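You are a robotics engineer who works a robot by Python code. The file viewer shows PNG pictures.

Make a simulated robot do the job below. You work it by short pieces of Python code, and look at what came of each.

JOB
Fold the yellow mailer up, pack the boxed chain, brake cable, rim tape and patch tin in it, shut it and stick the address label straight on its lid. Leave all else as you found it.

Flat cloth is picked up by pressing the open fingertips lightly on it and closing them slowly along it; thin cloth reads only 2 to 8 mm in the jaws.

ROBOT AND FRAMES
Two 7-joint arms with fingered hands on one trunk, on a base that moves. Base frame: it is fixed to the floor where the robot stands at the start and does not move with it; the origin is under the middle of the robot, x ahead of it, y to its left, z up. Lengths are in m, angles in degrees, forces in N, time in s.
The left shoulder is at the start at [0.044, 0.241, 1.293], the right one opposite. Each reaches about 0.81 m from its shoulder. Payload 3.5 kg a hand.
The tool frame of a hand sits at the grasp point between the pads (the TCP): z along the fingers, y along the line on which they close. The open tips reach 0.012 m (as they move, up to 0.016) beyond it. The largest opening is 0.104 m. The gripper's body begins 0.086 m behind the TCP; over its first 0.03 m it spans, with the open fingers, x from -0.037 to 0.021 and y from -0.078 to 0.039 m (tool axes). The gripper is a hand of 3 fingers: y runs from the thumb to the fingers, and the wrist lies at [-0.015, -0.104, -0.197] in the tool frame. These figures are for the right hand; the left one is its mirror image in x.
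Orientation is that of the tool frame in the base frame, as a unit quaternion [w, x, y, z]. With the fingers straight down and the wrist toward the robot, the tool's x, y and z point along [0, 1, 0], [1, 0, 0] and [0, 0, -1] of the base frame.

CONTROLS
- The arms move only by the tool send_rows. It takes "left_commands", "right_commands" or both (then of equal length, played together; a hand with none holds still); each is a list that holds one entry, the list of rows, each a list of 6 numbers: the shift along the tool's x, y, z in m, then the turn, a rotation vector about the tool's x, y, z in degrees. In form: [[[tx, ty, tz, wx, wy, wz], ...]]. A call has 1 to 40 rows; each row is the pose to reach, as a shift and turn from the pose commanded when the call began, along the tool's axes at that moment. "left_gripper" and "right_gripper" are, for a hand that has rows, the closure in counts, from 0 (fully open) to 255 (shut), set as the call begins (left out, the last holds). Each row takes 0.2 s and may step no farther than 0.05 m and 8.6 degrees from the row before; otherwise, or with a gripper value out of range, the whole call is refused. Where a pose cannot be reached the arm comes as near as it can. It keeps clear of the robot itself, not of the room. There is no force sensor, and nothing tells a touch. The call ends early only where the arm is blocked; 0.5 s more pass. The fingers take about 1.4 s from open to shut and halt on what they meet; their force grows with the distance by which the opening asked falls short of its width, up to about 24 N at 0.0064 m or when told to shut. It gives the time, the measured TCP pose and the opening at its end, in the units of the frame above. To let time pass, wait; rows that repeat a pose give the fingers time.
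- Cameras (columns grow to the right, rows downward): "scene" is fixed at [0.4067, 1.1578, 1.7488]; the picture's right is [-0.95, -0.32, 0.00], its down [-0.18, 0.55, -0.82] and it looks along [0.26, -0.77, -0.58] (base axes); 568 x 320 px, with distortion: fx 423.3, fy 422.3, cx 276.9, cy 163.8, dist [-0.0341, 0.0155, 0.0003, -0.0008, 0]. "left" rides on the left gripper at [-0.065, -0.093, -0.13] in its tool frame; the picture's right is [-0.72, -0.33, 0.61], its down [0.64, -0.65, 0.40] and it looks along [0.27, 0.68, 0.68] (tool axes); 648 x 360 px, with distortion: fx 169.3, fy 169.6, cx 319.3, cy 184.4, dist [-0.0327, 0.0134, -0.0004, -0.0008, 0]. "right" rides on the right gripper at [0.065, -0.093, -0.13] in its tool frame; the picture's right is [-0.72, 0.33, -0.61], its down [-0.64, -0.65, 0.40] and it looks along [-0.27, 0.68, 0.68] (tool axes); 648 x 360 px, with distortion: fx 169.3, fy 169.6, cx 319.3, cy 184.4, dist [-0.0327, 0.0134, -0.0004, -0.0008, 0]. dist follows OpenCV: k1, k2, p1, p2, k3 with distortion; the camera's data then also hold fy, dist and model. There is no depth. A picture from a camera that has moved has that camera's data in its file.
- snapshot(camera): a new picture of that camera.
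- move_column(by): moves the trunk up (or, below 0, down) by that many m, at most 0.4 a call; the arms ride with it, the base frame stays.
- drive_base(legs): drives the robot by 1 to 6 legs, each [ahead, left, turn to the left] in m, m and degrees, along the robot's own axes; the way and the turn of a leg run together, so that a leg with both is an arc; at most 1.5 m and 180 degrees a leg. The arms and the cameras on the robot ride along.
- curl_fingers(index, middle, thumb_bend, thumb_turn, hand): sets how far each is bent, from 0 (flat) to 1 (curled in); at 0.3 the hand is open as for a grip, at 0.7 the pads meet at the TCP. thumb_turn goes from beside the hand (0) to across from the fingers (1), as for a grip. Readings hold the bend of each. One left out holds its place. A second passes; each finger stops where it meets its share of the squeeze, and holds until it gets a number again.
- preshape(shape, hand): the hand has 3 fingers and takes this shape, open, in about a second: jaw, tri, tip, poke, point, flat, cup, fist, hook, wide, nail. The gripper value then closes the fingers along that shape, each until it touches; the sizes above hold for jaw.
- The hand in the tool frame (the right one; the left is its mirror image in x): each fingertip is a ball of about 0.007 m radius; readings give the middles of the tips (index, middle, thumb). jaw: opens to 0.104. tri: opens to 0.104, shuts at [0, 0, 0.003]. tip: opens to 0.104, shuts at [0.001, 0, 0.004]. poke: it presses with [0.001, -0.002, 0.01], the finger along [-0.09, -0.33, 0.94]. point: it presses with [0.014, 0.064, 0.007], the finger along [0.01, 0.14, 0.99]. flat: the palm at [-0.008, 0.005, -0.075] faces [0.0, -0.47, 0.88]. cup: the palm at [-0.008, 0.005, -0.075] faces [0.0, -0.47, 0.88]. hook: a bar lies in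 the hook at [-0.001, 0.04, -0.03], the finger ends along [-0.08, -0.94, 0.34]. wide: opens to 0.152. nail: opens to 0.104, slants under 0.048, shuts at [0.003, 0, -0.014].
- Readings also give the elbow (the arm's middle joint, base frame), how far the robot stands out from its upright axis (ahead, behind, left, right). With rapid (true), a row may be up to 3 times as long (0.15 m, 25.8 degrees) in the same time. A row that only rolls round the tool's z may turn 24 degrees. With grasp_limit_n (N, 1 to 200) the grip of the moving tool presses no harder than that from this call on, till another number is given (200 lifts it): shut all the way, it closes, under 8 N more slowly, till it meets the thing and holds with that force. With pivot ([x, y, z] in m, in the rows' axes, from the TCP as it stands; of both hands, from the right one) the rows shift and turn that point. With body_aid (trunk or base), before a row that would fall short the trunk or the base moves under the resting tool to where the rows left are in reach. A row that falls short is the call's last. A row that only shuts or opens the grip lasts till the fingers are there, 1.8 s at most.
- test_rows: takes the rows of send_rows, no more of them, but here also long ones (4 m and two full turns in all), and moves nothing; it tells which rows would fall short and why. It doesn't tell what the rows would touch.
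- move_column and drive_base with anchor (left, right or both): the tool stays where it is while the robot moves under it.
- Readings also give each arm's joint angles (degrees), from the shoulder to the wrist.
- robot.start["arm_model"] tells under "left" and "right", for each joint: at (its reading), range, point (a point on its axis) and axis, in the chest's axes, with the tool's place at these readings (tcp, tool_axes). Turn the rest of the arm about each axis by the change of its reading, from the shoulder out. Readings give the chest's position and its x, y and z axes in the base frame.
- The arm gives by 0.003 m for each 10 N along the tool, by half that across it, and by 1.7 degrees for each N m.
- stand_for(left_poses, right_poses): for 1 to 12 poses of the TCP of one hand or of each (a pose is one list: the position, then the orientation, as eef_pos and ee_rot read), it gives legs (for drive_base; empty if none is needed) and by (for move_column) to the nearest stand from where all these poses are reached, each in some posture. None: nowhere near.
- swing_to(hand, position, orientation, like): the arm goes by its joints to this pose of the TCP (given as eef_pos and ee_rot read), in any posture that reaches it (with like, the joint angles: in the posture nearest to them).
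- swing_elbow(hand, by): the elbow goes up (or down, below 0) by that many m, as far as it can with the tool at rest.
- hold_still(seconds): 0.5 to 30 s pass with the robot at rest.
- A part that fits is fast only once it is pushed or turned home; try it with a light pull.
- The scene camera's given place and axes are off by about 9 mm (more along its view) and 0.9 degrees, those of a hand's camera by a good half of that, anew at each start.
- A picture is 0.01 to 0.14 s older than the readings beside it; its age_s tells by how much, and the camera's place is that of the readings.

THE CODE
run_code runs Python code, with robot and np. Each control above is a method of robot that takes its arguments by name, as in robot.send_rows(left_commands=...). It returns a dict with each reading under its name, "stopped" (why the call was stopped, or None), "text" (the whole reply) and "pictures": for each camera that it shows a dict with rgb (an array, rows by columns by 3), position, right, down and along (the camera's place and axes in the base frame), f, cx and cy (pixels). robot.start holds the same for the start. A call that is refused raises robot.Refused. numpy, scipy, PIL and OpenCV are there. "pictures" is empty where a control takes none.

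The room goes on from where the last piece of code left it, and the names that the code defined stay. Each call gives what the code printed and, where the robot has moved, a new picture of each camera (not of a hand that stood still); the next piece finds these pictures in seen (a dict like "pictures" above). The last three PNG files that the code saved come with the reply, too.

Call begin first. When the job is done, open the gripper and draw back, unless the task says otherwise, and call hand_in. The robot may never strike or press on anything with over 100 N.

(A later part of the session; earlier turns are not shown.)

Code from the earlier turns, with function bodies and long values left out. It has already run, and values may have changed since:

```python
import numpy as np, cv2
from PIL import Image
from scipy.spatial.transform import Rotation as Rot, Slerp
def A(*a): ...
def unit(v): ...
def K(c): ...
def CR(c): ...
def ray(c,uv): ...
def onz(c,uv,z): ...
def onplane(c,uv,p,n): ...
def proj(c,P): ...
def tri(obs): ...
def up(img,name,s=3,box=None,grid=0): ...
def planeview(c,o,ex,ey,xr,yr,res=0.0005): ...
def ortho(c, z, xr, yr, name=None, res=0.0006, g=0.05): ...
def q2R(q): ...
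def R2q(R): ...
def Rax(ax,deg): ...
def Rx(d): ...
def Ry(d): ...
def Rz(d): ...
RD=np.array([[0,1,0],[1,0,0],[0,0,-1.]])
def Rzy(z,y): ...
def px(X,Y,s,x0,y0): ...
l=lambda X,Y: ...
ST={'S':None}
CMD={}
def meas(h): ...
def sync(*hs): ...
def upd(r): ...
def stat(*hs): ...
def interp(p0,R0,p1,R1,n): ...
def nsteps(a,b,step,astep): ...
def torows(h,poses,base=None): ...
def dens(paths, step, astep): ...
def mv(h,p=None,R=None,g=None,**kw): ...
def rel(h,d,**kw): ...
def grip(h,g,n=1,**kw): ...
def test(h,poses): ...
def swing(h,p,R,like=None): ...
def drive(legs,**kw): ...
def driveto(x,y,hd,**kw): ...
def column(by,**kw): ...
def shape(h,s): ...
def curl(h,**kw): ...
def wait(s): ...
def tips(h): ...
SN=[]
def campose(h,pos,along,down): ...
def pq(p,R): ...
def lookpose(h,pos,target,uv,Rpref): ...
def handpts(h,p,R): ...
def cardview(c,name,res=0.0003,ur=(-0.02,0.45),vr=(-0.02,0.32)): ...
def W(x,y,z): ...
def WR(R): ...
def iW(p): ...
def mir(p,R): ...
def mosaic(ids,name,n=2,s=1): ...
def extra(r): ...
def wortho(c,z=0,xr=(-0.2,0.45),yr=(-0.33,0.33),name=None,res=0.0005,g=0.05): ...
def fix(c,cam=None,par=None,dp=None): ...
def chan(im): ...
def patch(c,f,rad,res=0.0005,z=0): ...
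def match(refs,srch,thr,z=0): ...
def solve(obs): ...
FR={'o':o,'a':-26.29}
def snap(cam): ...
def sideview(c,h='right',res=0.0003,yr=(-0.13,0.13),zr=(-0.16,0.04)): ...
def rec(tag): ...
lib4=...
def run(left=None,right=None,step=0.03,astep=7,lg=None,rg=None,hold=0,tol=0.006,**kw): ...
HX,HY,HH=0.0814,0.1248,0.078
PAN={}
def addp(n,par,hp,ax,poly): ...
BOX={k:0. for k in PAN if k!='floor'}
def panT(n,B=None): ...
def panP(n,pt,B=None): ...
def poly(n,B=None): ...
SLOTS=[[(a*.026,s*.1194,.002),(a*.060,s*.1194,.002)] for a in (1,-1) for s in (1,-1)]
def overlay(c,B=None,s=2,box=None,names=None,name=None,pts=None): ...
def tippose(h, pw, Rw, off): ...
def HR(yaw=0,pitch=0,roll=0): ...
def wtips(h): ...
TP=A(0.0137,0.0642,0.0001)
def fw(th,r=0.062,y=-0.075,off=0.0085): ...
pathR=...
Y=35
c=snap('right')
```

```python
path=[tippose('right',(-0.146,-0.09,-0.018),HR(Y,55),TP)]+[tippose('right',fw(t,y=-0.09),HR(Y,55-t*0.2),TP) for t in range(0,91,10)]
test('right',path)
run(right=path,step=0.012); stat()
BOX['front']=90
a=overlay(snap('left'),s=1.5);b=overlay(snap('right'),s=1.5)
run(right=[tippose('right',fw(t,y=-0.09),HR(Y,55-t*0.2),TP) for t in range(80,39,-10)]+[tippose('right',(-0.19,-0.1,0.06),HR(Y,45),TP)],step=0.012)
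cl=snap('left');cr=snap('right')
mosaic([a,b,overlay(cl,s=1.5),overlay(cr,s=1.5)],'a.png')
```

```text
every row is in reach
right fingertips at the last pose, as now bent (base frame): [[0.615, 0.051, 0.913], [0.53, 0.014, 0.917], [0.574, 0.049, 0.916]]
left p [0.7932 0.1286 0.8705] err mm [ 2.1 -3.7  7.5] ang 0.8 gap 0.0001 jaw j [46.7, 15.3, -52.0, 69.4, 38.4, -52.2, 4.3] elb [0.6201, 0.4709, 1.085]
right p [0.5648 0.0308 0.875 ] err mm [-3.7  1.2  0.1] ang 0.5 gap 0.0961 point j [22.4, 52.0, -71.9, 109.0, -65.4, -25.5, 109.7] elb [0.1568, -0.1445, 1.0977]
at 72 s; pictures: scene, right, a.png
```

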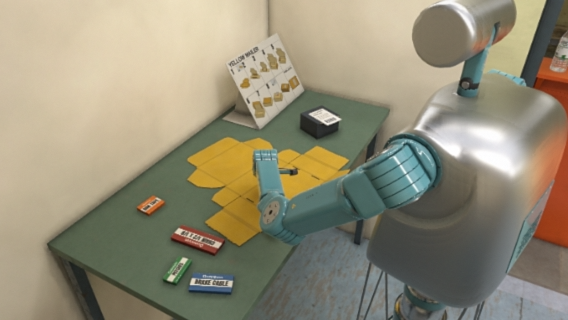

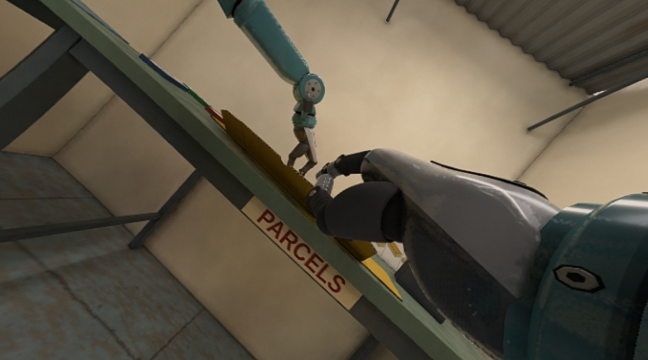

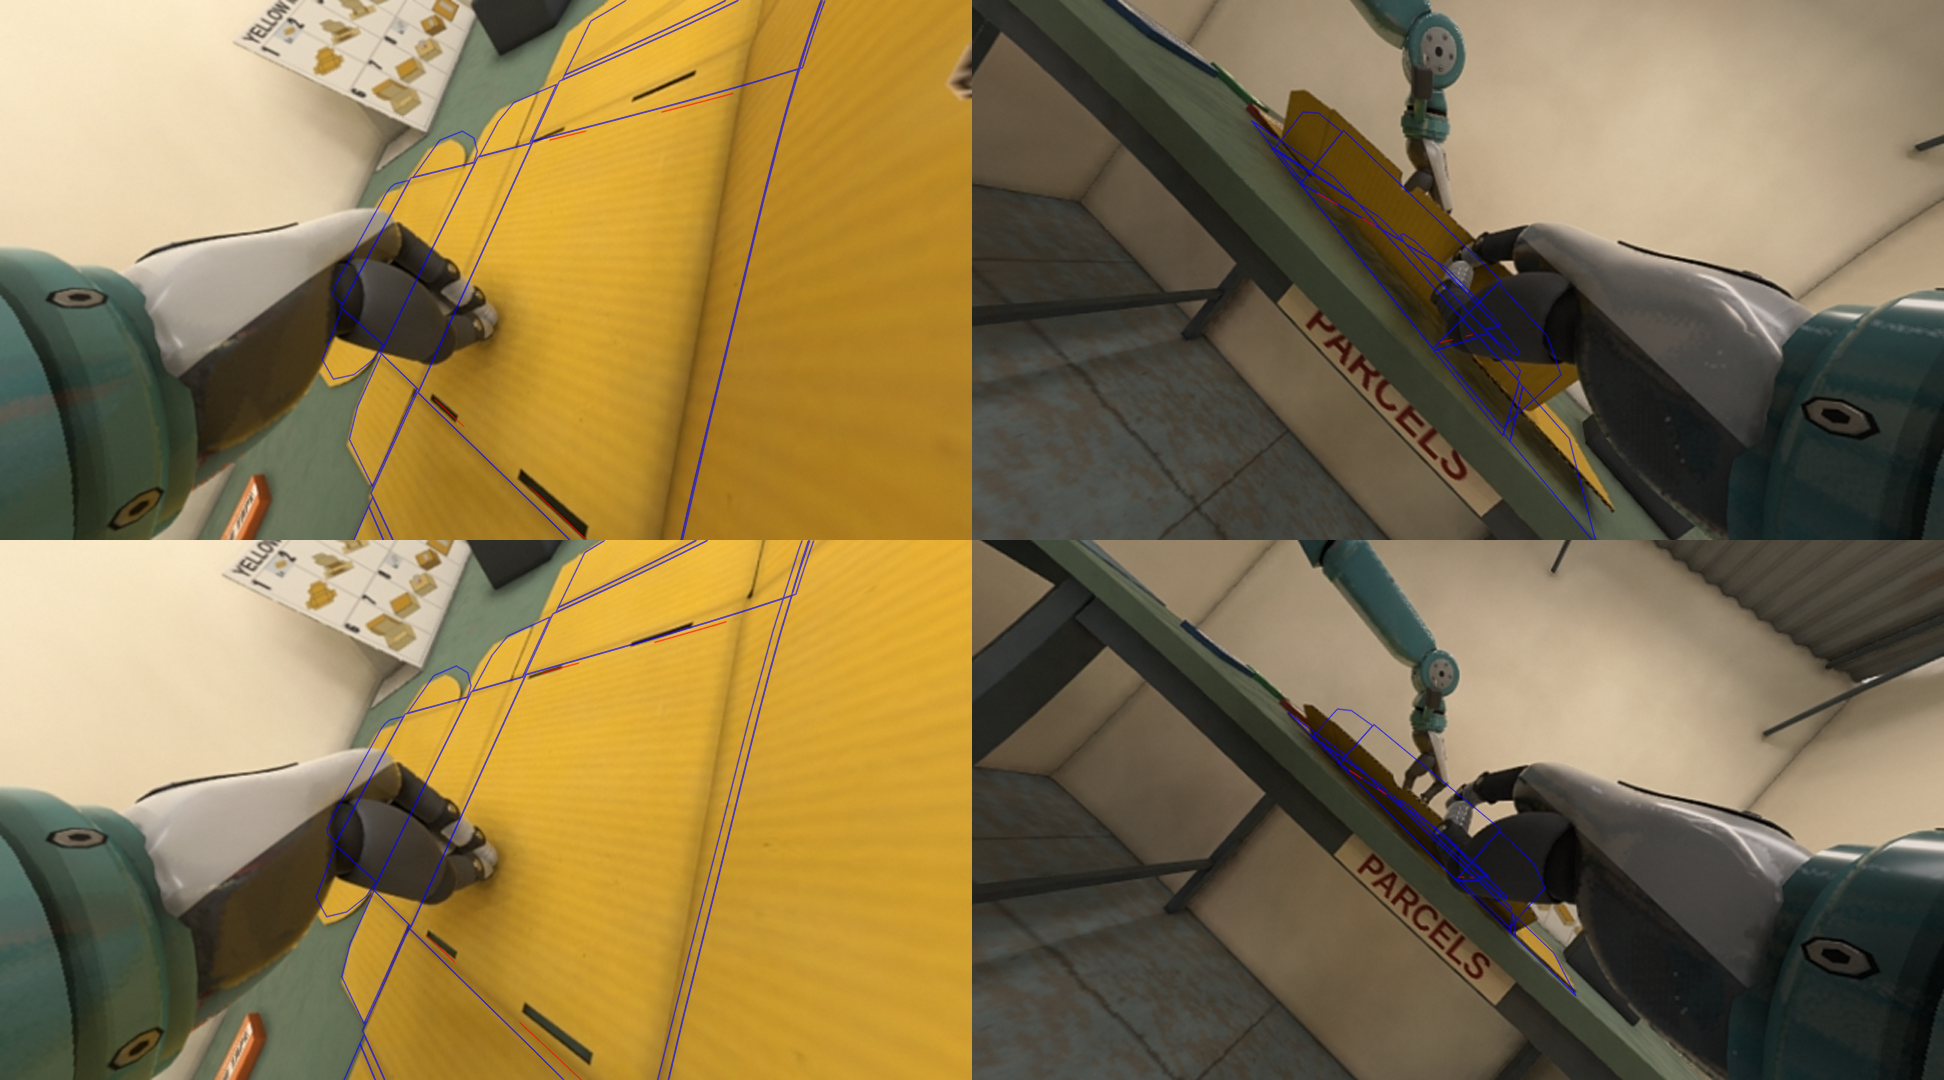

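```python
lib5 = r'''
from scipy.optimize import least_squares
def ymask(c):
    hsv=cv2.cvtColor(np.ascontiguousarray(c['rgb']),cv2.COLOR_RGB2HSV)
    m=((hsv[...,0]>=14)&(hsv[...,0]<=30)&(hsv[...,1]>150)&(hsv[...,2]>35)).astype(np.uint8)
    return cv2.morphologyEx(m,cv2.MORPH_OPEN,np.ones((3,3),np.uint8))
def edgepts(c,nmax=700):
    m=ymask(c);im=cv2.GaussianBlur(c['rgb'].astype(np.float32),(0,0),0.8)
    g=np.log(np.maximum(im[...,0]-0.6*im[...,2],0)+25)
    gx=cv2.Sobel(g,cv2.CV_32F,1,0)/8;gy=cv2.Sobel(g,cv2.CV_32F,0,1)/8
    e=cv2.Canny((gx*4000).astype(np.int16),(gy*4000).astype(np.int16),50,100,L2gradient=True)>0
    e&=cv2.dilate(m,np.ones((5,5),np.uint8))>0
    if c['cam']!='scene':
        pl=np.array([[0,160],[90,165],[255,135],[275,150],[265,180],[225,230],[130,340],[130,360],[0,360]]) if c['cam']=='left' else np.array([[648,190],[540,190],[375,142],[358,160],[365,190],[405,250],[510,360],[648,360]])
        k=np.zeros(m.shape,np.uint8);cv2.fillPoly(k,[pl],1);e&=cv2.dilate(k,np.ones((7,7),np.uint8))==0
    e[:2]=0;e[-2:]=0;e[:,:2]=0;e[:,-2:]=0
    v,u=np.nonzero(e)
    if len(u)==0: return np.zeros((0,2)),np.zeros((0,2)),np.zeros((0,2))
    if len(u)>nmax: i=np.random.RandomState(0).choice(len(u),nmax,replace=False);u,v=u[i],v[i]
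    n=np.stack([gx[v,u],gy[v,u]],1);n/=np.linalg.norm(n,axis=1,keepdims=True)
    mag=np.hypot(gx,gy);uv=np.stack([u,v],1).astype(np.float32)
    f=lambda q:cv2.remap(mag,q[:,0:1].astype(np.float32),q[:,1:2].astype(np.float32),cv2.INTER_LINEAR)[:,0]
    a,b,d=f(uv-n),f(uv),f(uv+n);uv=uv+n*np.clip(.5*(a-d)/np.minimum(a-2*b+d,-1e-6),-.7,.7)[:,None]
    un=cv2.undistortPoints(uv.reshape(-1,1,2).astype(float),K(c),np.array(c['dist'],float))[:,0]*c['f']
    return un,n,uv
def segs(B,names=None):
    S=[]
    for n in (names or PAN):
        P=poly(n,B);S.append(np.stack([P,np.roll(P,-1,0)],1))
    R,t=panT('floor',B)
    for d in (-0.0022,0.0022): S.append((np.array(SLOTS)+A(0,d,0))@R.T+t)
    return np.concatenate(S)
def segproj(c,S):
    X=(S-c['position'])@CR(c);a,b=X[:,0].copy(),X[:,1].copy();zn=0.01
    ok=(a[:,2]>zn)|(b[:,2]>zn)
    for p,q in ((a,b),(b,a)):
        i=(p[:,2]<zn)&ok;p[i]=p[i]+(q[i]-p[i])*((zn-p[i,2])/(q[i,2]-p[i,2]))[:,None]
    a[~ok]=(1e3,1e3,1);b[~ok]=(1e3+1,1e3,1)
    return a[:,:2]/a[:,2:]*c['f'],b[:,:2]/b[:,2:]*c['f']
def assoc(c,E,S):
    a,b=segproj(c,S);p,n=E[:2];d=b-a;L=np.linalg.norm(d,axis=1)+1e-9;u=d/L[:,None]
    w=p[:,None]-a[None];t=np.clip((w*u).sum(2),0,L);D=np.linalg.norm(w-t[...,None]*u,axis=2)
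    D=D+200*(np.abs(n@u.T)>0.4)
    j=D.argmin(1);return j,D[np.arange(len(j)),j]
def fitbox(cs,keys,B=None,scales=(12,6,3,1.5,1),names=None,verbose=True,Es=None):
    B=dict(B or BOX);Es=Es or [edgepts(c) for c in cs];sc=np.array([0.001 if k in 'xyz' else (0.3 if k in('yaw','pitch','roll') else 1) for k in keys]);x00=np.array([B[k] for k in keys])/sc;x=x00.copy()
    def mk(x): b=dict(B);b.update(zip(keys,(x*sc).tolist()));return b
    for s in scales:
        for it in range(3):
            S=segs(mk(x),names);As=[assoc(c,E,S) for c,E in zip(cs,Es)]
            def res(x):
                S=segs(mk(x),names);o=[]
                for c,E,(j,D) in zip(cs,Es,As):
                    a,b=segproj(c,S);d=(b-a)[j];d/=np.linalg.norm(d,axis=1,keepdims=True)+1e-9;w=E[0]-a[j]
                    o.append((w[:,0]*d[:,1]-w[:,1]*d[:,0])/(1+(D/s)**2)*(D<4*s))
                return np.concatenate(o+[(x-x00)*0.05])
            r0=res(x);J=np.stack([(res(x+0.05*e)-r0)/0.05 for e in np.eye(len(x))],1)
            x=x+np.clip(-np.linalg.solve(J.T@J+0.02*np.eye(len(x)),J.T@r0),-10,10)
    B=mk(x);S=segs(B,names);sc_=[float(np.exp(-(assoc(c,E,S)[1]/1.2)**2).mean()) if len(E[0]) else 0. for c,E in zip(cs,Es)]
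    if verbose: print({k:round(B[k],4 if k in 'xyz' else 1) for k in keys},np.round(sc_,2))
    B['score']=float(np.sum(sc_));return B
def scan(cs,key,vals,B=None,Es=None,s=2.0):
    B=dict(B or BOX);Es=Es or [edgepts(c) for c in cs];o=[]
    for v in vals:
        B[key]=v;S=segs(B);o.append(sum(np.exp(-(assoc(c,E,S)[1]/s)**2).sum() for c,E in zip(cs,Es) if len(E[0])))
    return float(vals[int(np.argmax(o))])
def look(name='a.png',cams=('left','right','scene'),keys=None,scans=None,s=1.5,show=True):
    cs=[snap(k) for k in cams]
    if keys:
        Es=[edgepts(c) for c in cs]
        pk=[k for k in keys if k in ('x','y','yaw')]
        if scans and pk: BOX.update(fitbox(cs,pk,Es=Es,verbose=False))
        for k,v in (scans or {}).items(): BOX[k]=scan(cs,k,v,Es=Es)
        BOX.update(fitbox(cs,keys,Es=Es))
    if show: mosaic([overlay(c,s=s) for c in cs],name)
    return cs
'''
open('lib5.py','w').write(lib5); exec(lib5)
cl0,cr0=SN[-4],SN[-3]
B=dict(BOX);B['front']=40
cs=[cl,cr,snap('scene')]
B=fitbox(cs,['x','y','yaw','front'],B)
B=fitbox(cs,['x','y','yaw','front','z','pitch','roll','back','sideR','sideL'],B,scales=(3,1.5,1))
B0=dict(B);B0['front']=75
B0=fitbox([cl0,cr0],['x','y','yaw','front','z','pitch','roll','back','sideR','sideL'],B0)
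mosaic([overlay(cl0,B0,s=1.5),overlay(cr0,B0,s=1.5),overlay(cl,B,s=1.5),overlay(cr,B,s=1.5)],'a.png')
stat()
```

```text
{'x': 0.0092, 'y': -0.0046, 'yaw': 3.4, 'front': 33.0} [0.38 0.51 0.52]
{'x': 0.0093, 'y': -0.0041, 'yaw': 3.4, 'front': 35.3, 'z': -0.0013, 'pitch': -0.5, 'roll': 0.0, 'back': -0.1, 'sideR': 0.6, 'sideL': 0.6} [0.42 0.51 0.53]
{'x': 0.0095, 'y': -0.0038, 'yaw': 3.7, 'front': 61.4, 'z': 0.0089, 'pitch': 4.9, 'roll': -0.0, 'back': 5.0, 'sideR': 0.2, 'sideL': 1.2} [0.37 0.4 ]
left p [0.7925 0.1303 0.8642] err mm [ 1.4 -2.   1.2] ang 0.3 gap 0.0001 jaw j [46.4, 15.3, -52.2, 69.1, 38.3, -52.3, 4.2] elb [0.6152, 0.4738, 1.0865]
right p [0.4783 0.0657 0.8655] err mm [-1.8 -0.1  0.3] ang 0.1 gap 0.0 point j [7.1, 55.0, -73.9, 110.8, -98.7, -40.1, 130.2] elb [0.1034, -0.1291, 1.097]
at 72 s; pictures: a.png
```

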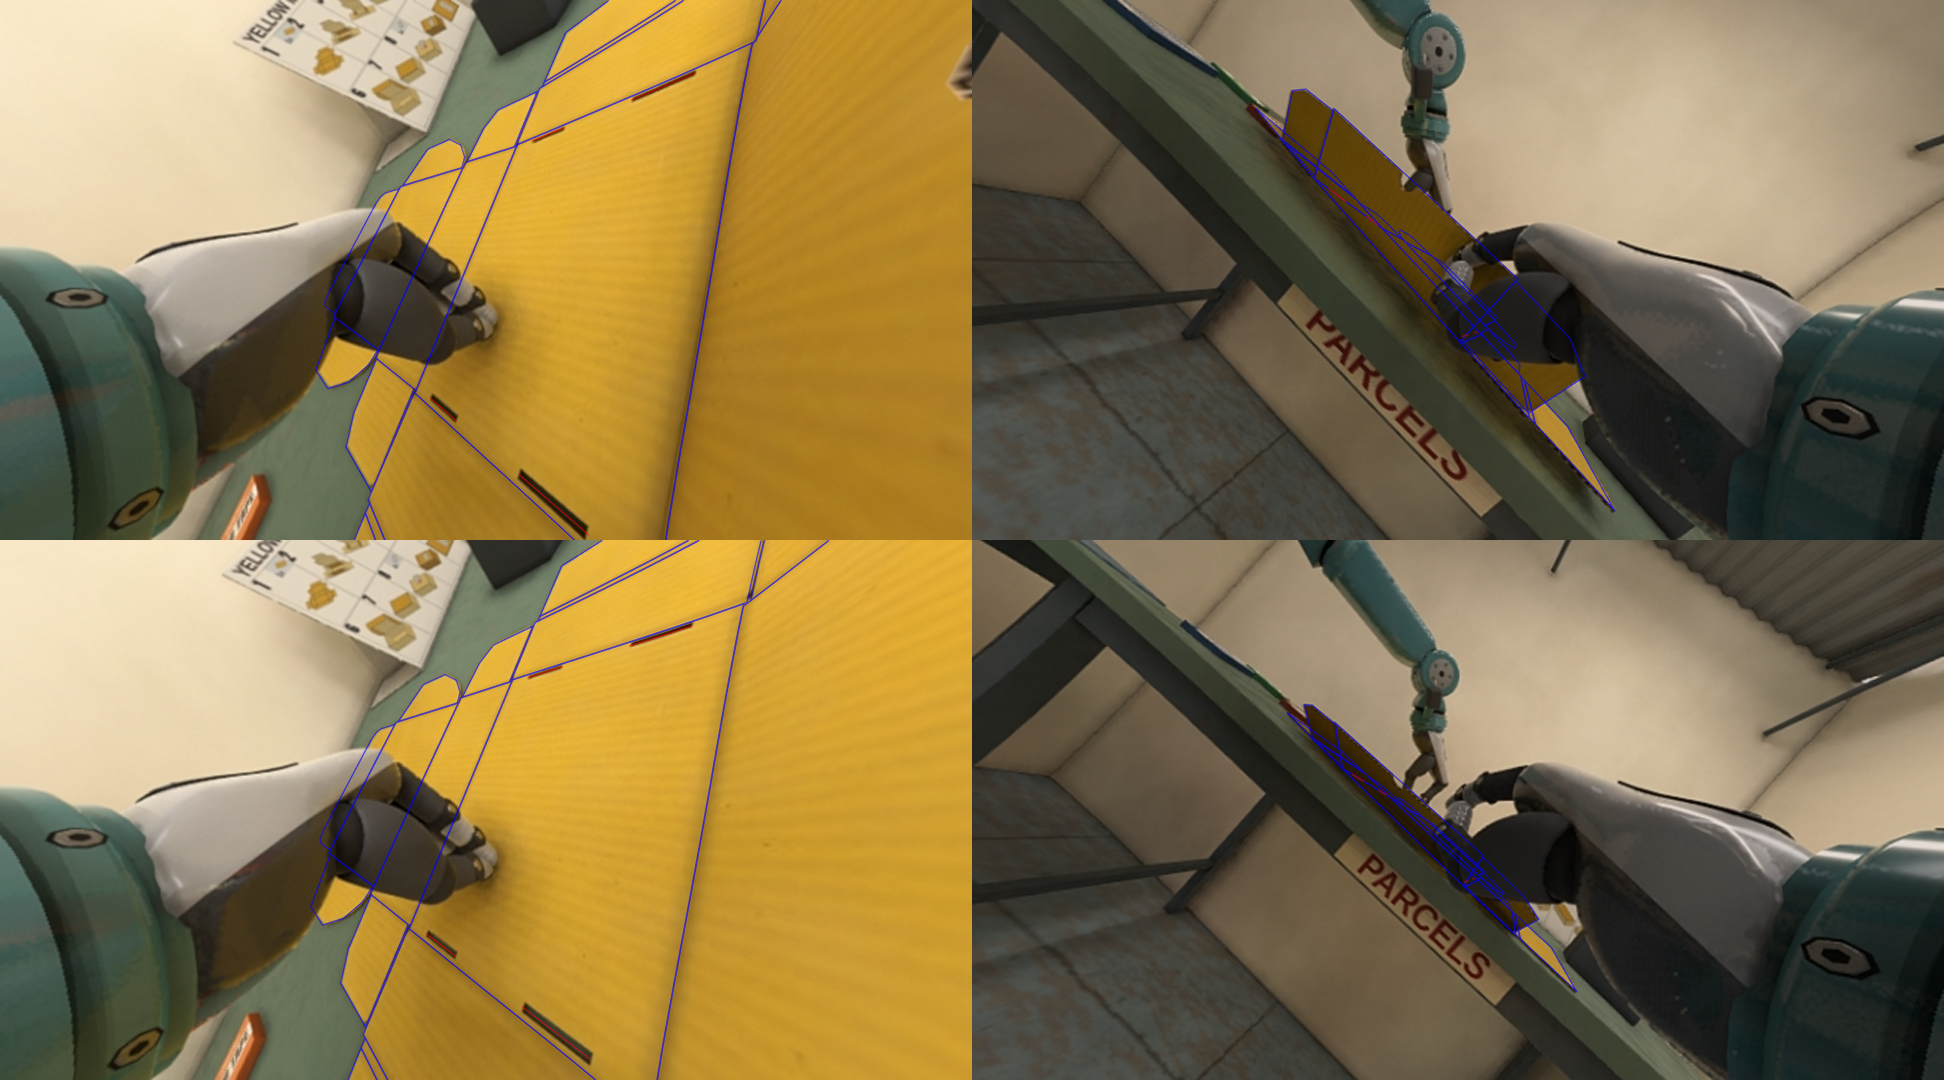

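```python
lib6 = r'''
def rebase():
    o=W(BOX['x'],BOX['y'],0);FR['o']=o;FR['a']+=BOX['yaw'];BOX.update(x=0.,y=0.,yaw=0.);print('frame',FR)
T0=A(0,0,0.004)
def err(h): return ((meas(h)[0]-CMD[h][0])@Rz(FR['a'])*1000).round(1)
def touchdown(h,xy,R,z0=0.016,zmin=0.004,want=3.0,off=T0,dz=0.0015):
    mv(h,*tippose(h,(*xy,z0),R,off),step=0.015);e0=err(h)[2];z=z0
    while z>zmin:
        z-=dz;mv(h,*tippose(h,(*xy,z),R,off))
        if err(h)[2]-e0>=want: break
    print(h,'down at',round(z,4),'err',err(h),'e0',e0,'tips',wtips(h).round(4).tolist());return z
'''
open('lib6.py','w').write(lib6); exec(lib6)
BOX.update(x=0.0092,y=-0.0044,yaw=3.4,front=34.); rebase()
rel('left',(0,0,0.05)); grip('left',20)
RH=HR(-75,0)
test('left',[tippose('left',(0.015,0.0,0.05),RH,T0),tippose('left',(0.015,0.0,0.01),RH,T0)])
mv('left',*tippose('left',(0.015,0.0,0.05),RH,T0))
touchdown('left',(0.015,0.0),RH)
cs=look(keys=['x','y','yaw','front'])
```

```text
frame {'o': array([0.7439, 0.0837, 0.8505]), 'a': -22.89}
every row is in reach
left fingertips at the last pose, as now bent (base frame): [[0.745, 0.026, 0.858], [0.762, 0.022, 0.859], [0.766, 0.134, 0.86]]
left down at 0.007 err [1.4 0.3 3. ] e0 -1.0 tips [[0.0244, -0.0525, 0.009], [0.0408, -0.049, 0.0106], [0.002, 0.0549, 0.0105]]
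{'x': 0.0004, 'y': 0.0008, 'yaw': 0.2, 'front': 32.8} [0.33 0.5  0.52]
at 80 s; pictures: scene, left, a.png
```

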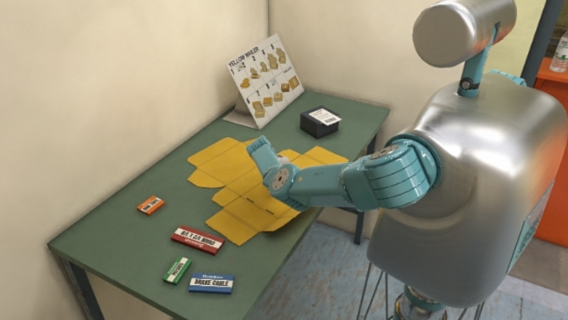

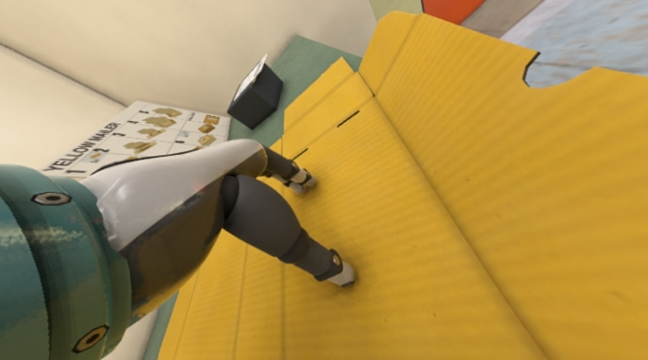

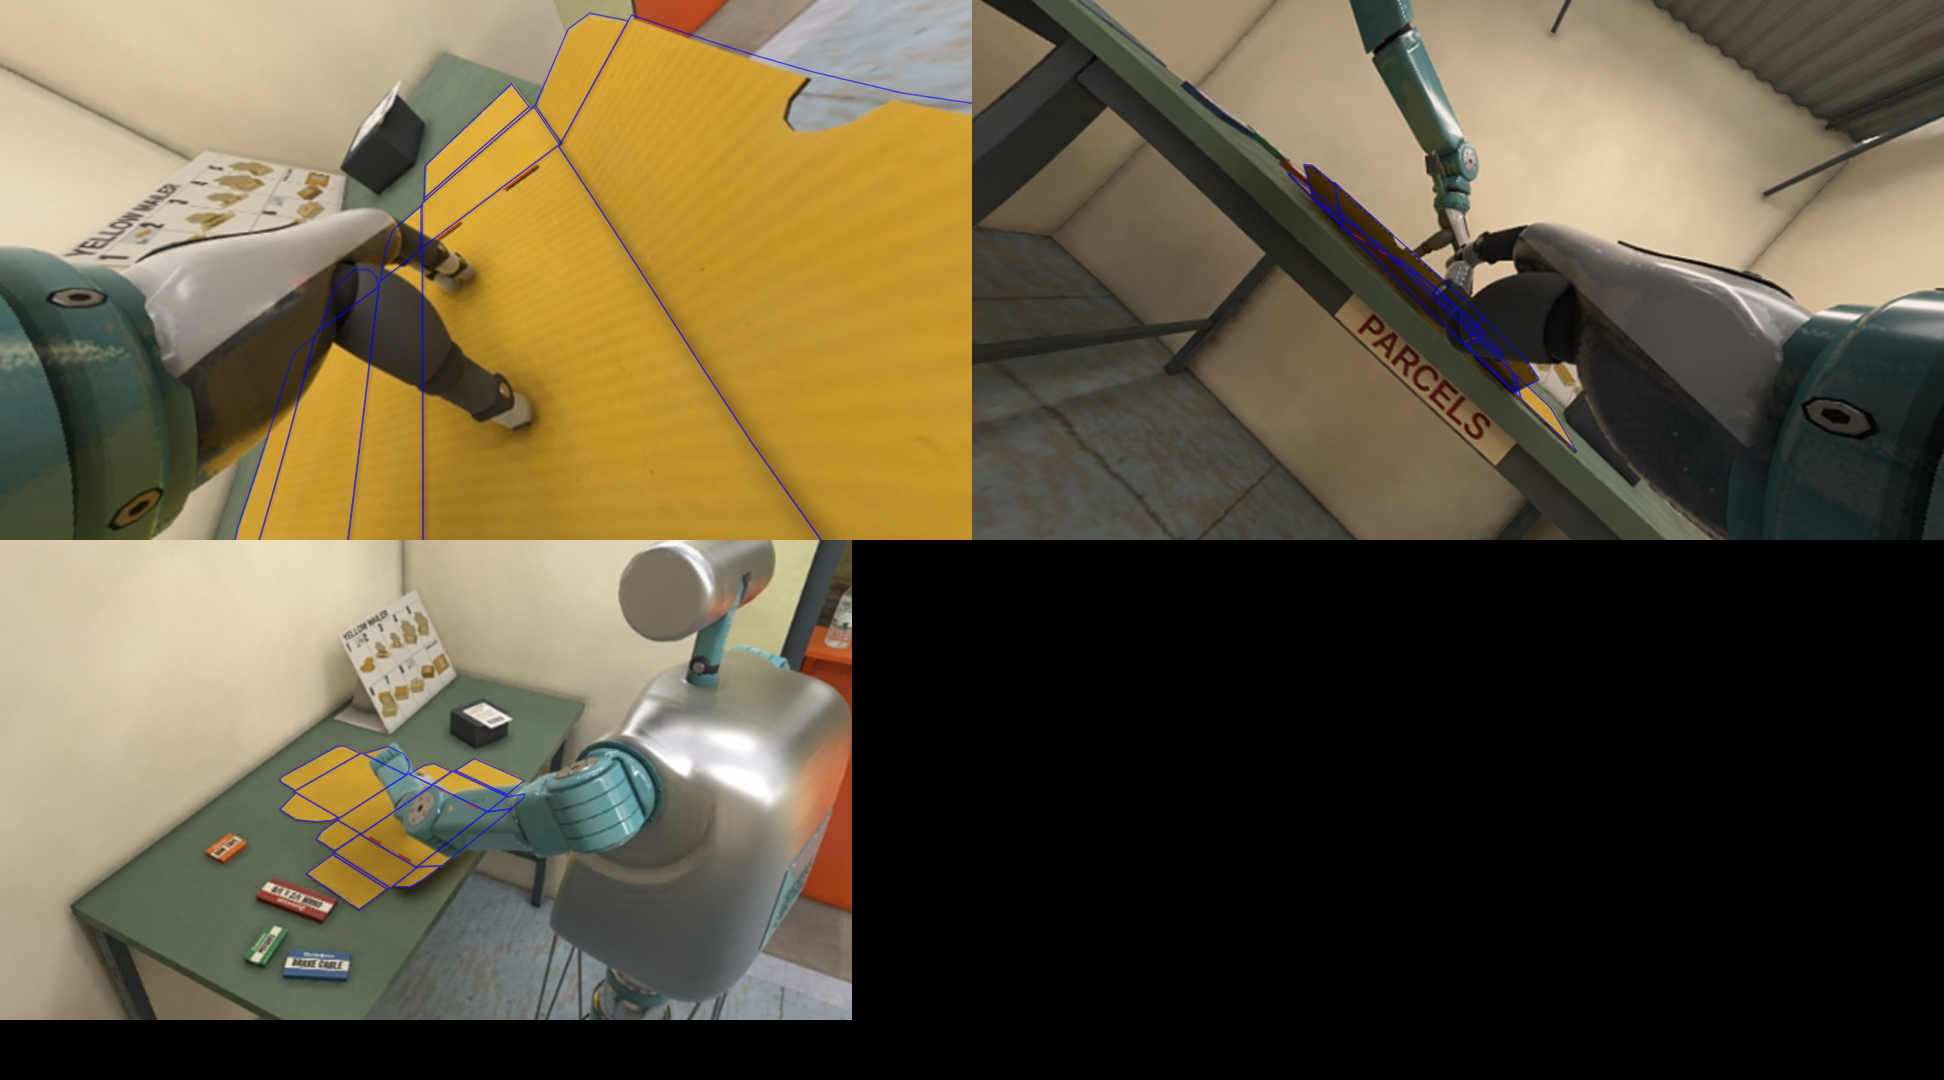

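```python
def fwp(t,y=-0.035,Y=25,r=None,off=0.009):
    r=0.067-(t-30)*0.00016 if r is None else r
    return tippose('right',fw(t,r,y,off),HR(Y,55-t*0.2),TP)
run(right=[tippose('right',(-0.185,-0.05,0.02),HR(25,50),TP),fwp(20),fwp(30)],step=0.015)
run(right=[fwp(t) for t in range(35,81,5)],step=0.01); print(err('left'),err('right'))
BOX['front']=80; cs=look(keys=['x','y','yaw','front','pitch','z','back'],show=False)
run(right=[fwp(t) for t in range(85,119,5)]+[fwp(118)],step=0.01); print(err('left'),err('right'))
BOX['front']=118; cs1=look(keys=['x','y','yaw','front','pitch','z','back'],show=False); B1=dict(BOX)
run(right=[fwp(t) for t in range(110,59,-10)],step=0.015); print(err('left'),err('right'))
BOX.update(z=0,pitch=0,back=0)
cs=look(keys=['x','y','yaw','front'],scans={'front':np.arange(50,120,2)},show=False)
mosaic([overlay(c,B1,s=1.5) for c in cs1[:2]]+[overlay(c,s=1.5) for c in cs[:2]],'a.png')
```

```text
[ 3.1 -1.2  3.2] [-2.9 -0.1  1.2]
{'x': 0.0043, 'y': -0.0006, 'yaw': -0.1, 'front': 72.3, 'pitch': 0.3, 'z': 0.0025, 'back': 0.0} [0.33 0.42 0.57]
[ 1.8 -2.2  2.5] [-1.6  0.8  3.6]
{'x': 0.0053, 'y': -0.0008, 'yaw': -0.4, 'front': 111.0, 'pitch': -1.8, 'z': 0.0019, 'back': -2.2} [0.41 0.41 0.52]
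[ 1.8 -0.5  3.1] [0.2 0.2 2.1]
{'x': 0.0096, 'y': -0.0001, 'yaw': -0.3, 'front': 68.5} [0.28 0.33 0.52]
at 89 s; pictures: scene, right, a.png
```

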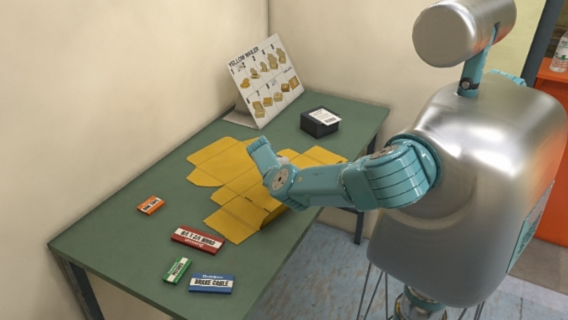

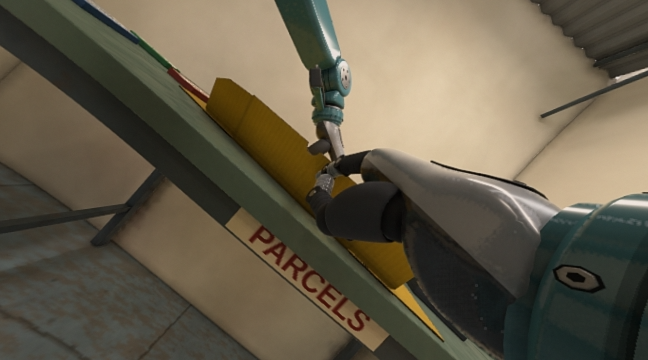

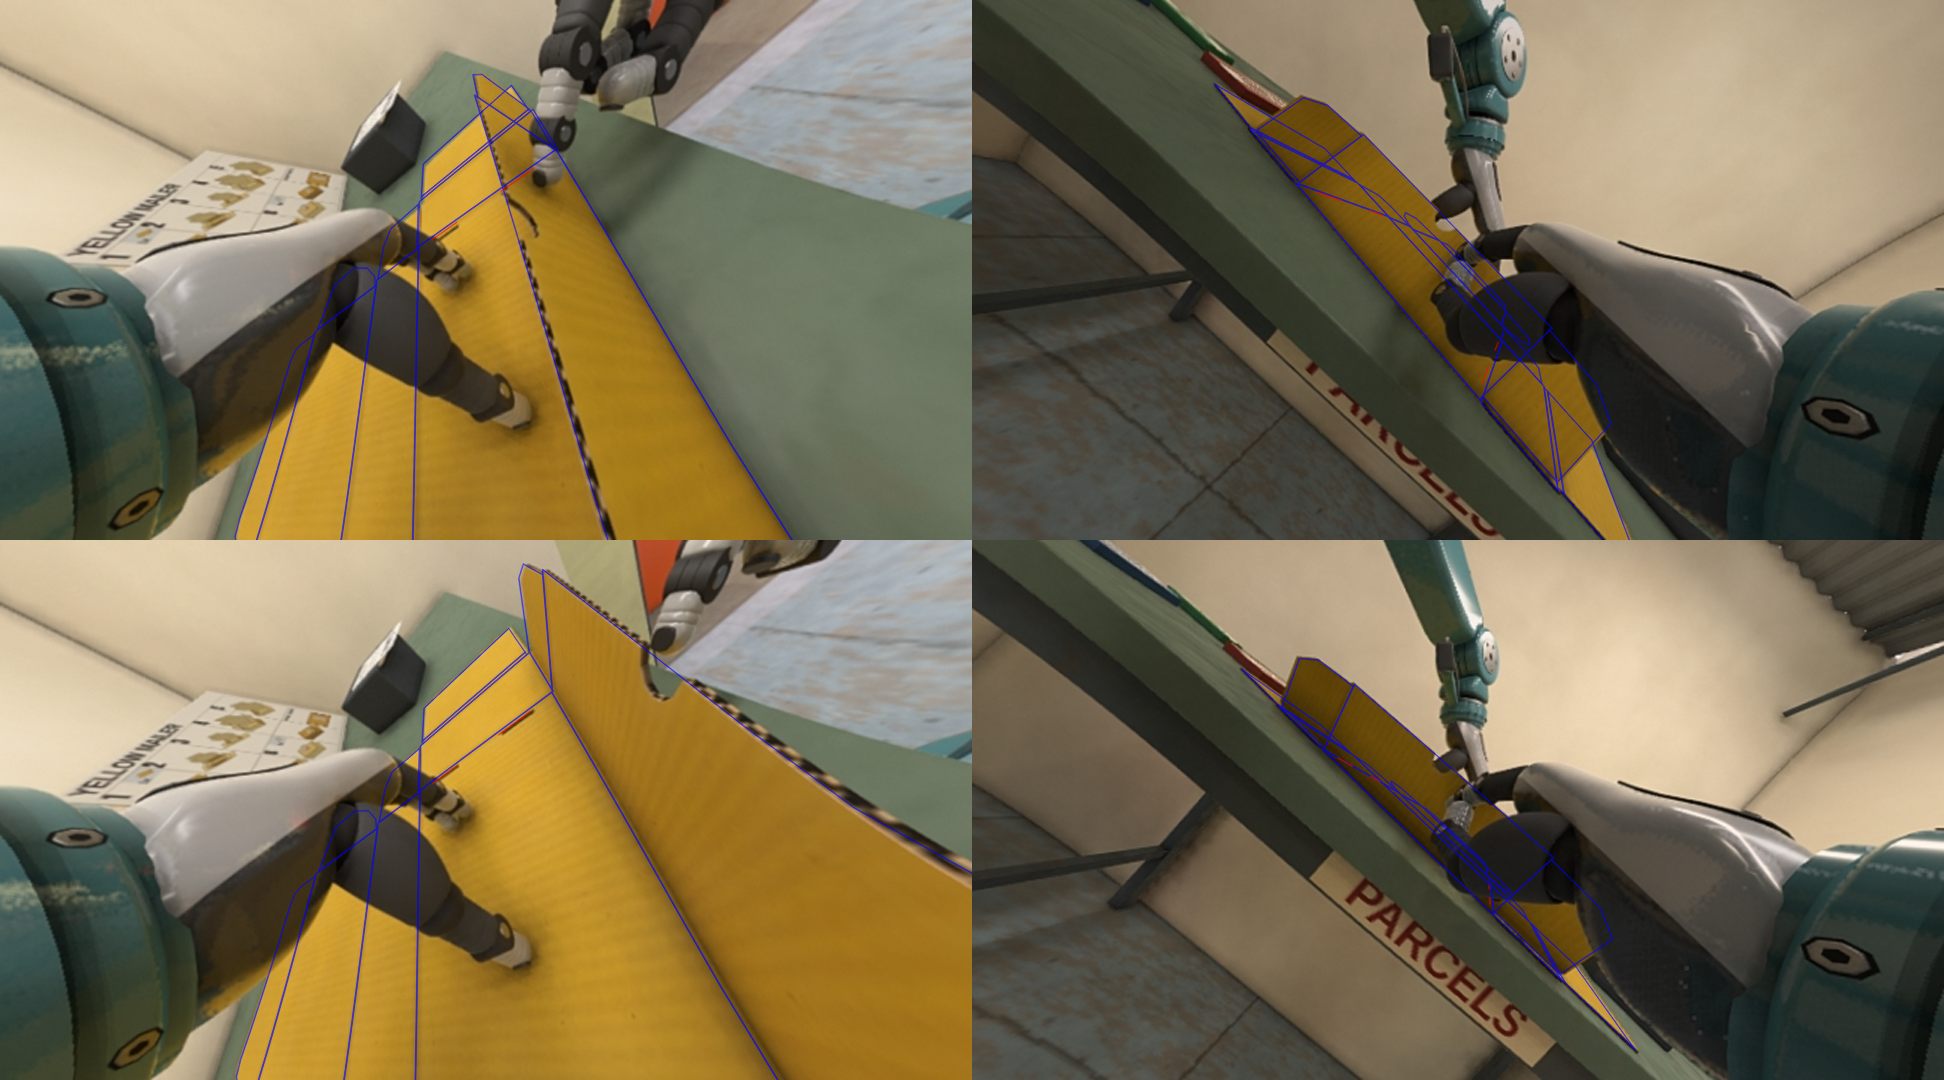

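```python
rebase()
rel('left',(0,0,0.02)); mv('left',*tippose('left',(0.03,-0.01,0.025),RH,T0))
touchdown('left',(0.03,-0.01),RH,z0=0.013,want=4)
def fwp(t,y=-0.035,Y=25,r=None,off=0.0075):
    r=0.066-(t-68)*0.00012 if r is None else r
    return tippose('right',fw(t,r,y,off),HR(Y,55-t*0.2),TP)
run(right=[fwp(58)]+[fwp(t) for t in range(65,141,5)],step=0.01); print(err('left'),err('right'))
BOX['front']=138; cs1=look(keys=['x','y','yaw','front'],show=False); B1=dict(BOX)
run(right=[fwp(t) for t in range(130,69,-10)],step=0.015); print(err('left'),err('right'))
cs=look(keys=['x','y','yaw','front'],scans={'front':np.arange(50,120,2)},show=False)
mosaic([overlay(c,B1,s=1.5) for c in cs1[:2]]+[overlay(c,s=1.5) for c in cs[:2]],'a.png')
```

```text
frame {'o': array([0.7527, 0.0799, 0.8505]), 'a': -23.191401162810486}
KEYS: {'left hand out of reach, approached as far as the arm can': 'row 1 (row 1: the arm is stretched; short by 0.009 m and 0.0 degrees)'}
OFF ['left']
left p [0.7769 0.0592 0.8745] err mm [0.6 0.3 8.5] ang 0.2 gap 0.0951 jaw j [67.5, -10.0, -51.0, 10.6, 79.5, -53.2, -70.4] elb [0.6117, 0.3296, 1.1839]
Traceback (most recent call last):
  File "code26", line 4, in <module>
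    touchdown('left',(0.03,-0.01),RH,z0=0.013,want=4)
    ~~~~~~~~~^^^^^^^^^^^^^^^^^^^^^^^^^^^^^^^^^^^^^^^^
RuntimeError: move not completed
at 92 s; pictures: scene, left
```

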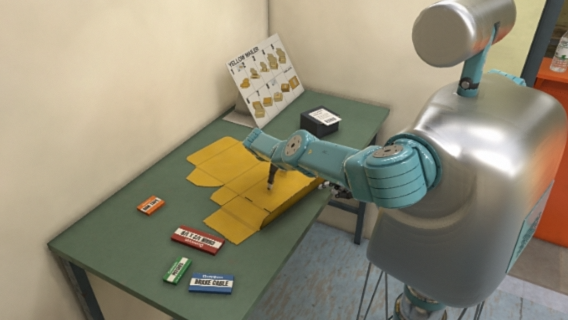

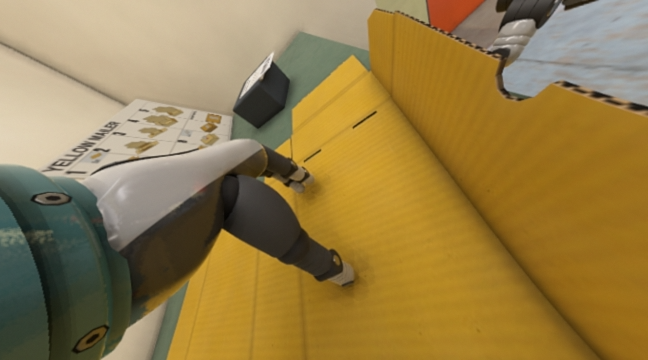

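```python
rel('left',(0,0,0.02))
mv('right',*tippose('right',(-0.15,-0.05,0.07),HR(25,40),TP))
r=column(-0.09,anchor='both'); stat(); print(r['stands out'])
```

```text
chest [0.2952, 0.3005, 1.2081] [0.8892, -0.4399, -0.1258] [-0.299, 0.455]
left p [0.775  0.0584 0.8936] err mm [0. 0. 0.] ang 0.0 gap 0.0951 jaw j [70.3, 9.8, -60.8, 60.0, 74.7, -63.9, -34.2] elb [0.6786, 0.4092, 1.0811]
right p [0.5453 0.0775 0.881 ] err mm [0. 0. 0.] ang 0.0 gap 0.096 point j [11.2, 51.1, -63.3, 134.9, -48.7, -44.0, 78.5] elb [0.1333, -0.1323, 0.9979]
[0.626, 0.24, 0.345, 0.53]
at 96 s; pictures: scene, right, left
```

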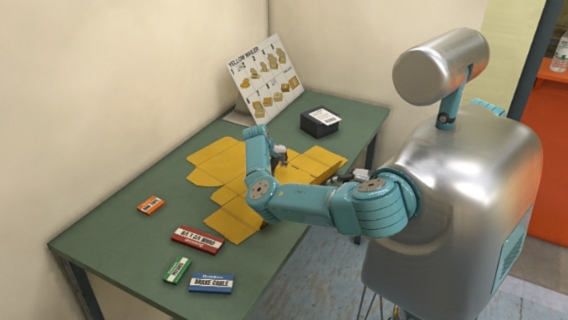

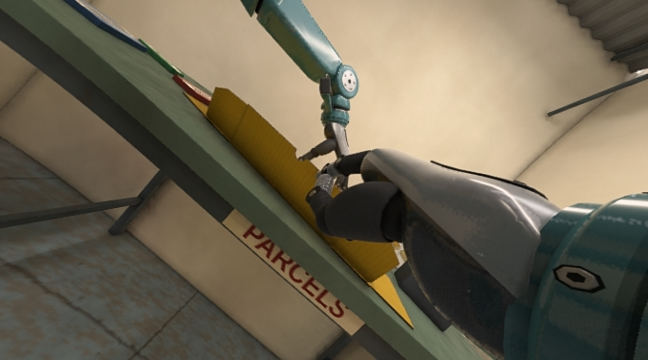

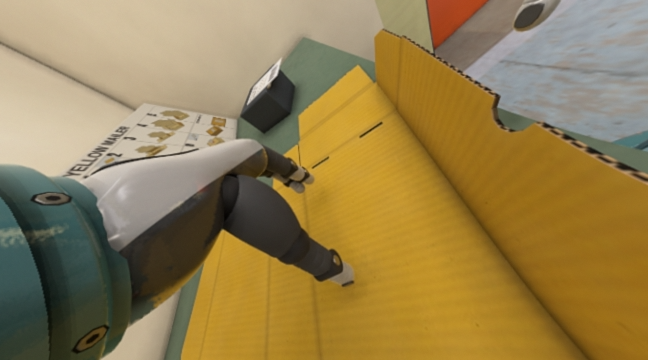

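```python
cs=look(keys=['x','y','yaw','front'],show=False); rebase()
mv('left',*tippose('left',(0.03,-0.01,0.025),RH,T0))
touchdown('left',(0.03,-0.01),RH,z0=0.013,want=4)
def fwp(t,y=-0.035,Y=25,r=None,off=0.0075):
    r=0.066-(t-68)*0.00012 if r is None else r
    return tippose('right',fw(t,r,y,off),HR(Y,50-t*0.2),TP)
run(right=[fwp(58)]+[fwp(t) for t in range(65,141,5)],step=0.01); print(err('left'),err('right'))
BOX['front']=138; cs1=look(keys=['x','y','yaw','front'],show=False); B1=dict(BOX)
run(right=[fwp(t) for t in range(130,69,-10)],step=0.015); print(err('left'),err('right'))
cs=look(keys=['x','y','yaw','front'],scans={'front':np.arange(50,120,2)},show=False)
mosaic([overlay(c,B1,s=1.5) for c in cs1[:2]]+[overlay(c,s=1.5) for c in cs[:2]],'a.png')
```

```text
{'x': -0.0026, 'y': -0.0, 'yaw': 0.1, 'front': 69.8} [0.37 0.44 0.51]
frame {'o': array([0.7503, 0.0809, 0.8505]), 'a': -23.12981476542894}
left down at 0.0055 err [-0.3 -1.1  4.2] e0 0.1 tips [[0.0382, -0.0652, 0.0102], [0.0539, -0.0607, 0.0101], [0.015, 0.0425, 0.0099]]
[ 1.6 -1.3  4.4] [-1.4  2.   0.3]
{'x': 0.0025, 'y': 0.0008, 'yaw': -0.8, 'front': 135.1} [0.33 0.43 0.44]
[ 1.5 -1.5  4.4] [-0.  -0.4 -0.3]
{'x': 0.0041, 'y': 0.0002, 'yaw': -0.9, 'front': 91.0} [0.29 0.38 0.5 ]
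at 106 s; pictures: scene, right, left, a.png
```

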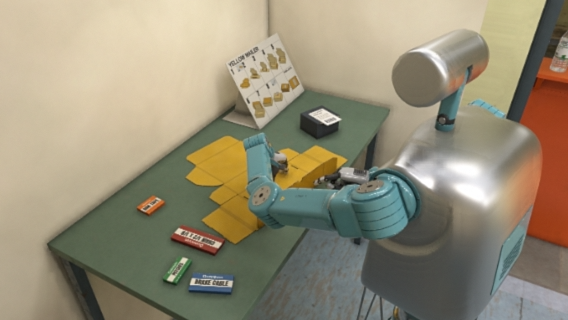

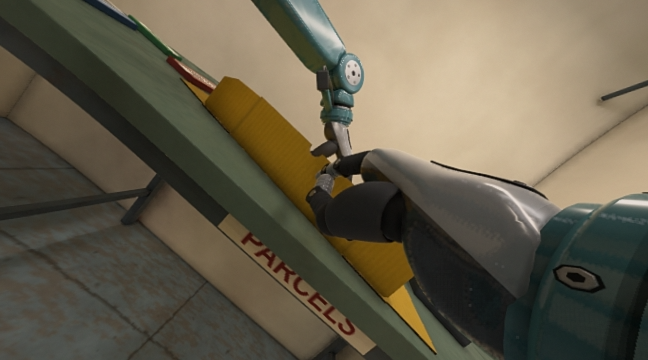

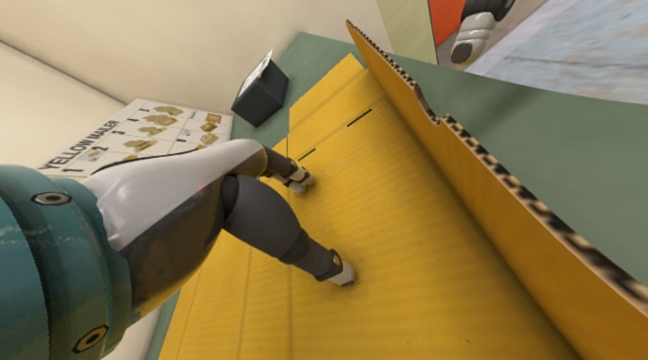

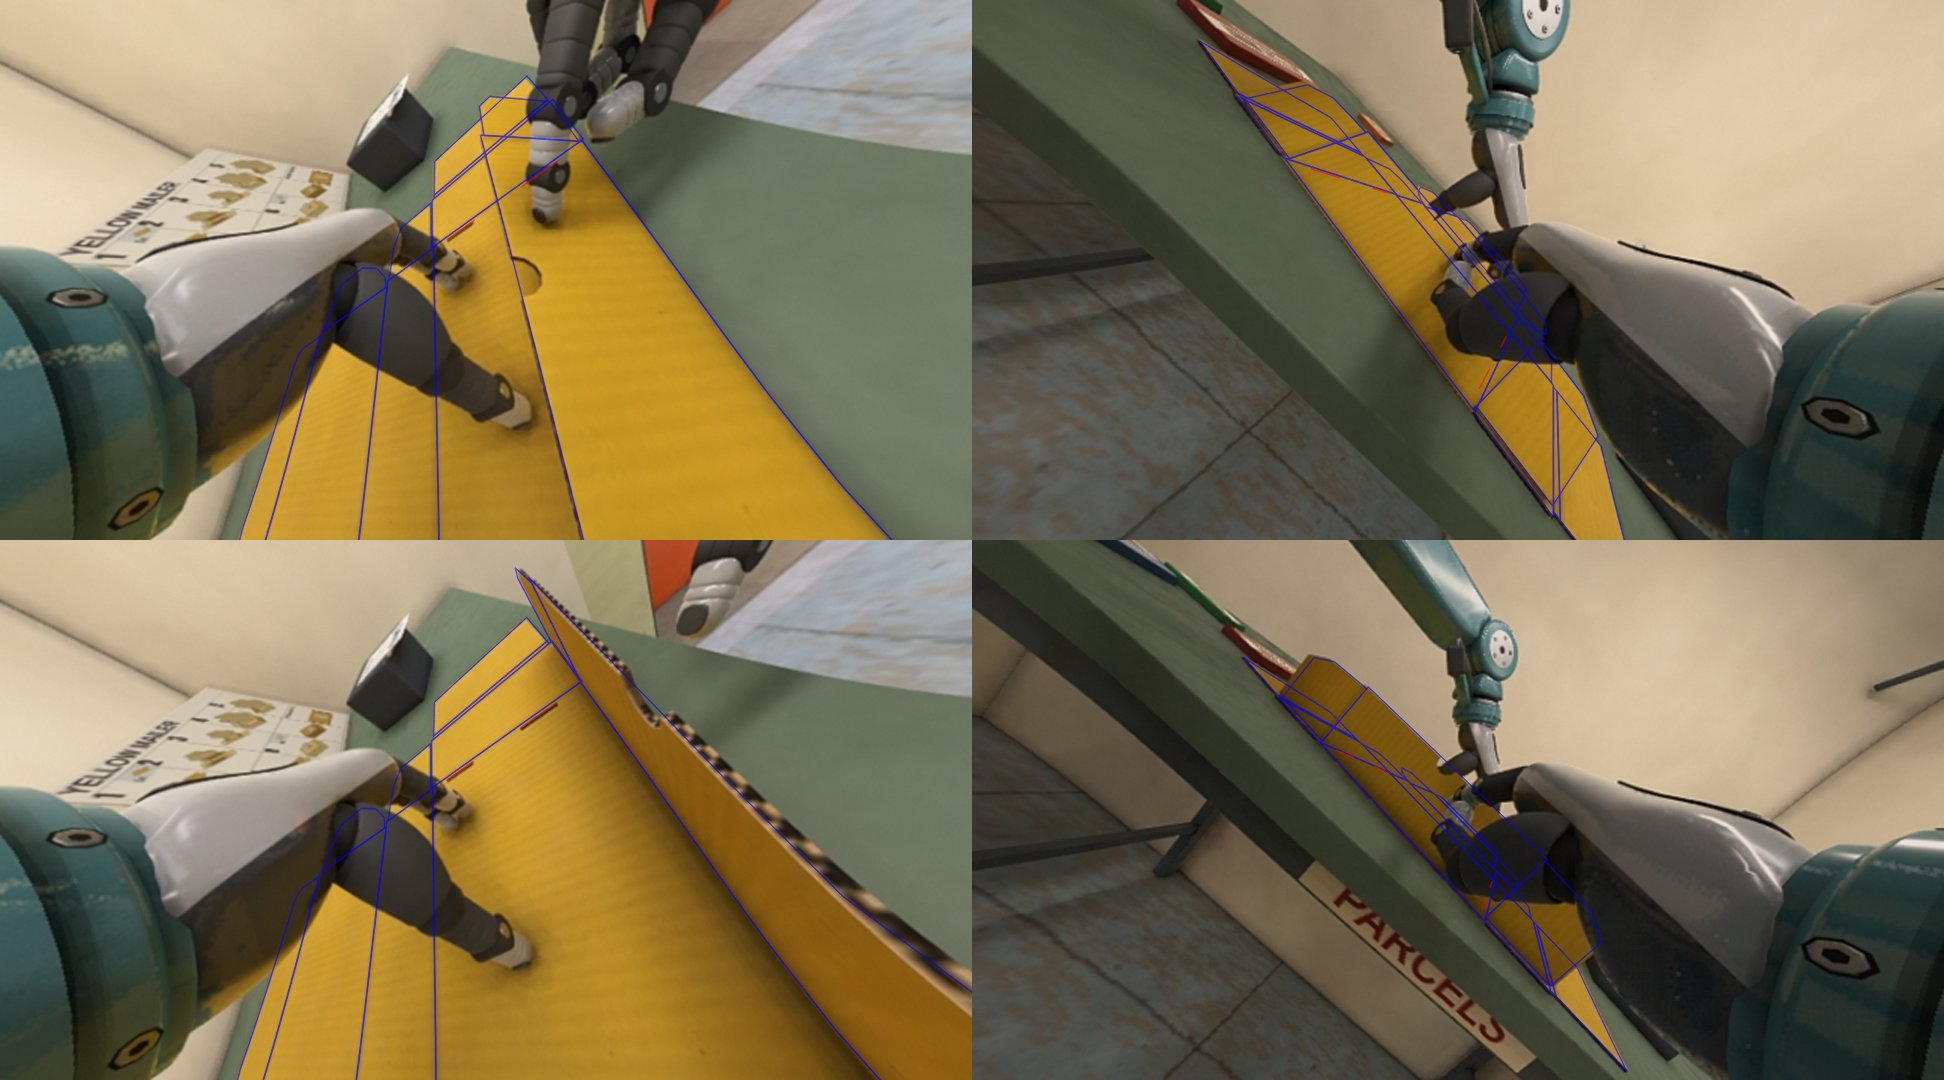

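```python
rebase()
run(left=[(CMD['left'][0]+A(0,0,0.10),None),tippose('left',(0.03,0.27,0.17),HR(-10,0),T0)],right=[tippose('right',(-0.14,-0.08,0.12),HR(25,30),TP),tippose('right',(0.0,-0.2,0.16),HR(0,0),T0)])
cs=look(keys=['x','y','yaw','front']); 
shape('left','flat');print(ST['S']['left_fingertips'],ST['S']['left_bend'])
FRb=dict(FR); FR={'o':A(0.60,0.1,0.8505),'a':-9.7}
mosaic([wortho(SN[i],0,(-0.1,0.7),(-0.7,0.6),res=0.0014,g=0.1) for i in (8,9,23,2)],'b.png')
FR=FRb
```

```text
frame {'o': array([0.7541, 0.0795, 0.8505]), 'a': -24.068693924540817}
KEYS: {'right hand out of reach, approached as far as the arm can': 'row 3 (row 3: joint 4 at its end (1 is at the shoulder); short by 0.007 m and 1.0 degrees)'}
OFF ['left', 'right']
left p [0.7757 0.0616 0.9347] err mm [-115.9 -252.2  -89.8] ang 64.1 gap 0.0943 jaw j [73.2, 11.1, -58.7, 64.8, 74.6, -68.9, -29.7] elb [0.6909, 0.4115, 1.0932]
right p [0.554  0.0586 0.9166] err mm [-118.6  161.7  -97.9] ang 40.7 gap 0.0 point j [23.6, 54.5, -62.8, 143.8, -20.9, -54.7, 65.1] elb [0.1628, -0.1589, 1.0183]
Traceback (most recent call last):
  File "code29", line 3, in <module>
    run(left=[(CMD['left'][0]+A(0,0,0.10),None),tippose('left',(0.03,0.27,0.17),HR(-10,0),T0)],right=[tippose('right',(-0.14,-0.08,0.12),HR(25,30),TP),tippose('right',(0.0,-0.2,0.16),HR(0,0),T0)])
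    ~~~^^^^^^^^^^^^^^^^^^^^^^^^^^^^^^^^^^^^^^^^^^^^^^^^^^^^^^^^^^^^^^^^^^^^^^^^^^^^^^^^^^^^^^^^^^^^^^^^^^^^^^^^^^^^^^^^^^^^^^^^^^^^^^^^^^^^^^^^^^^^^^^^^^^^^^^^^^^^^^^^^^^^^^^^^^^^^^^^^^^^^^^^^^^^^
RuntimeError: move not completed
at 107 s; pictures: scene, right, left
```

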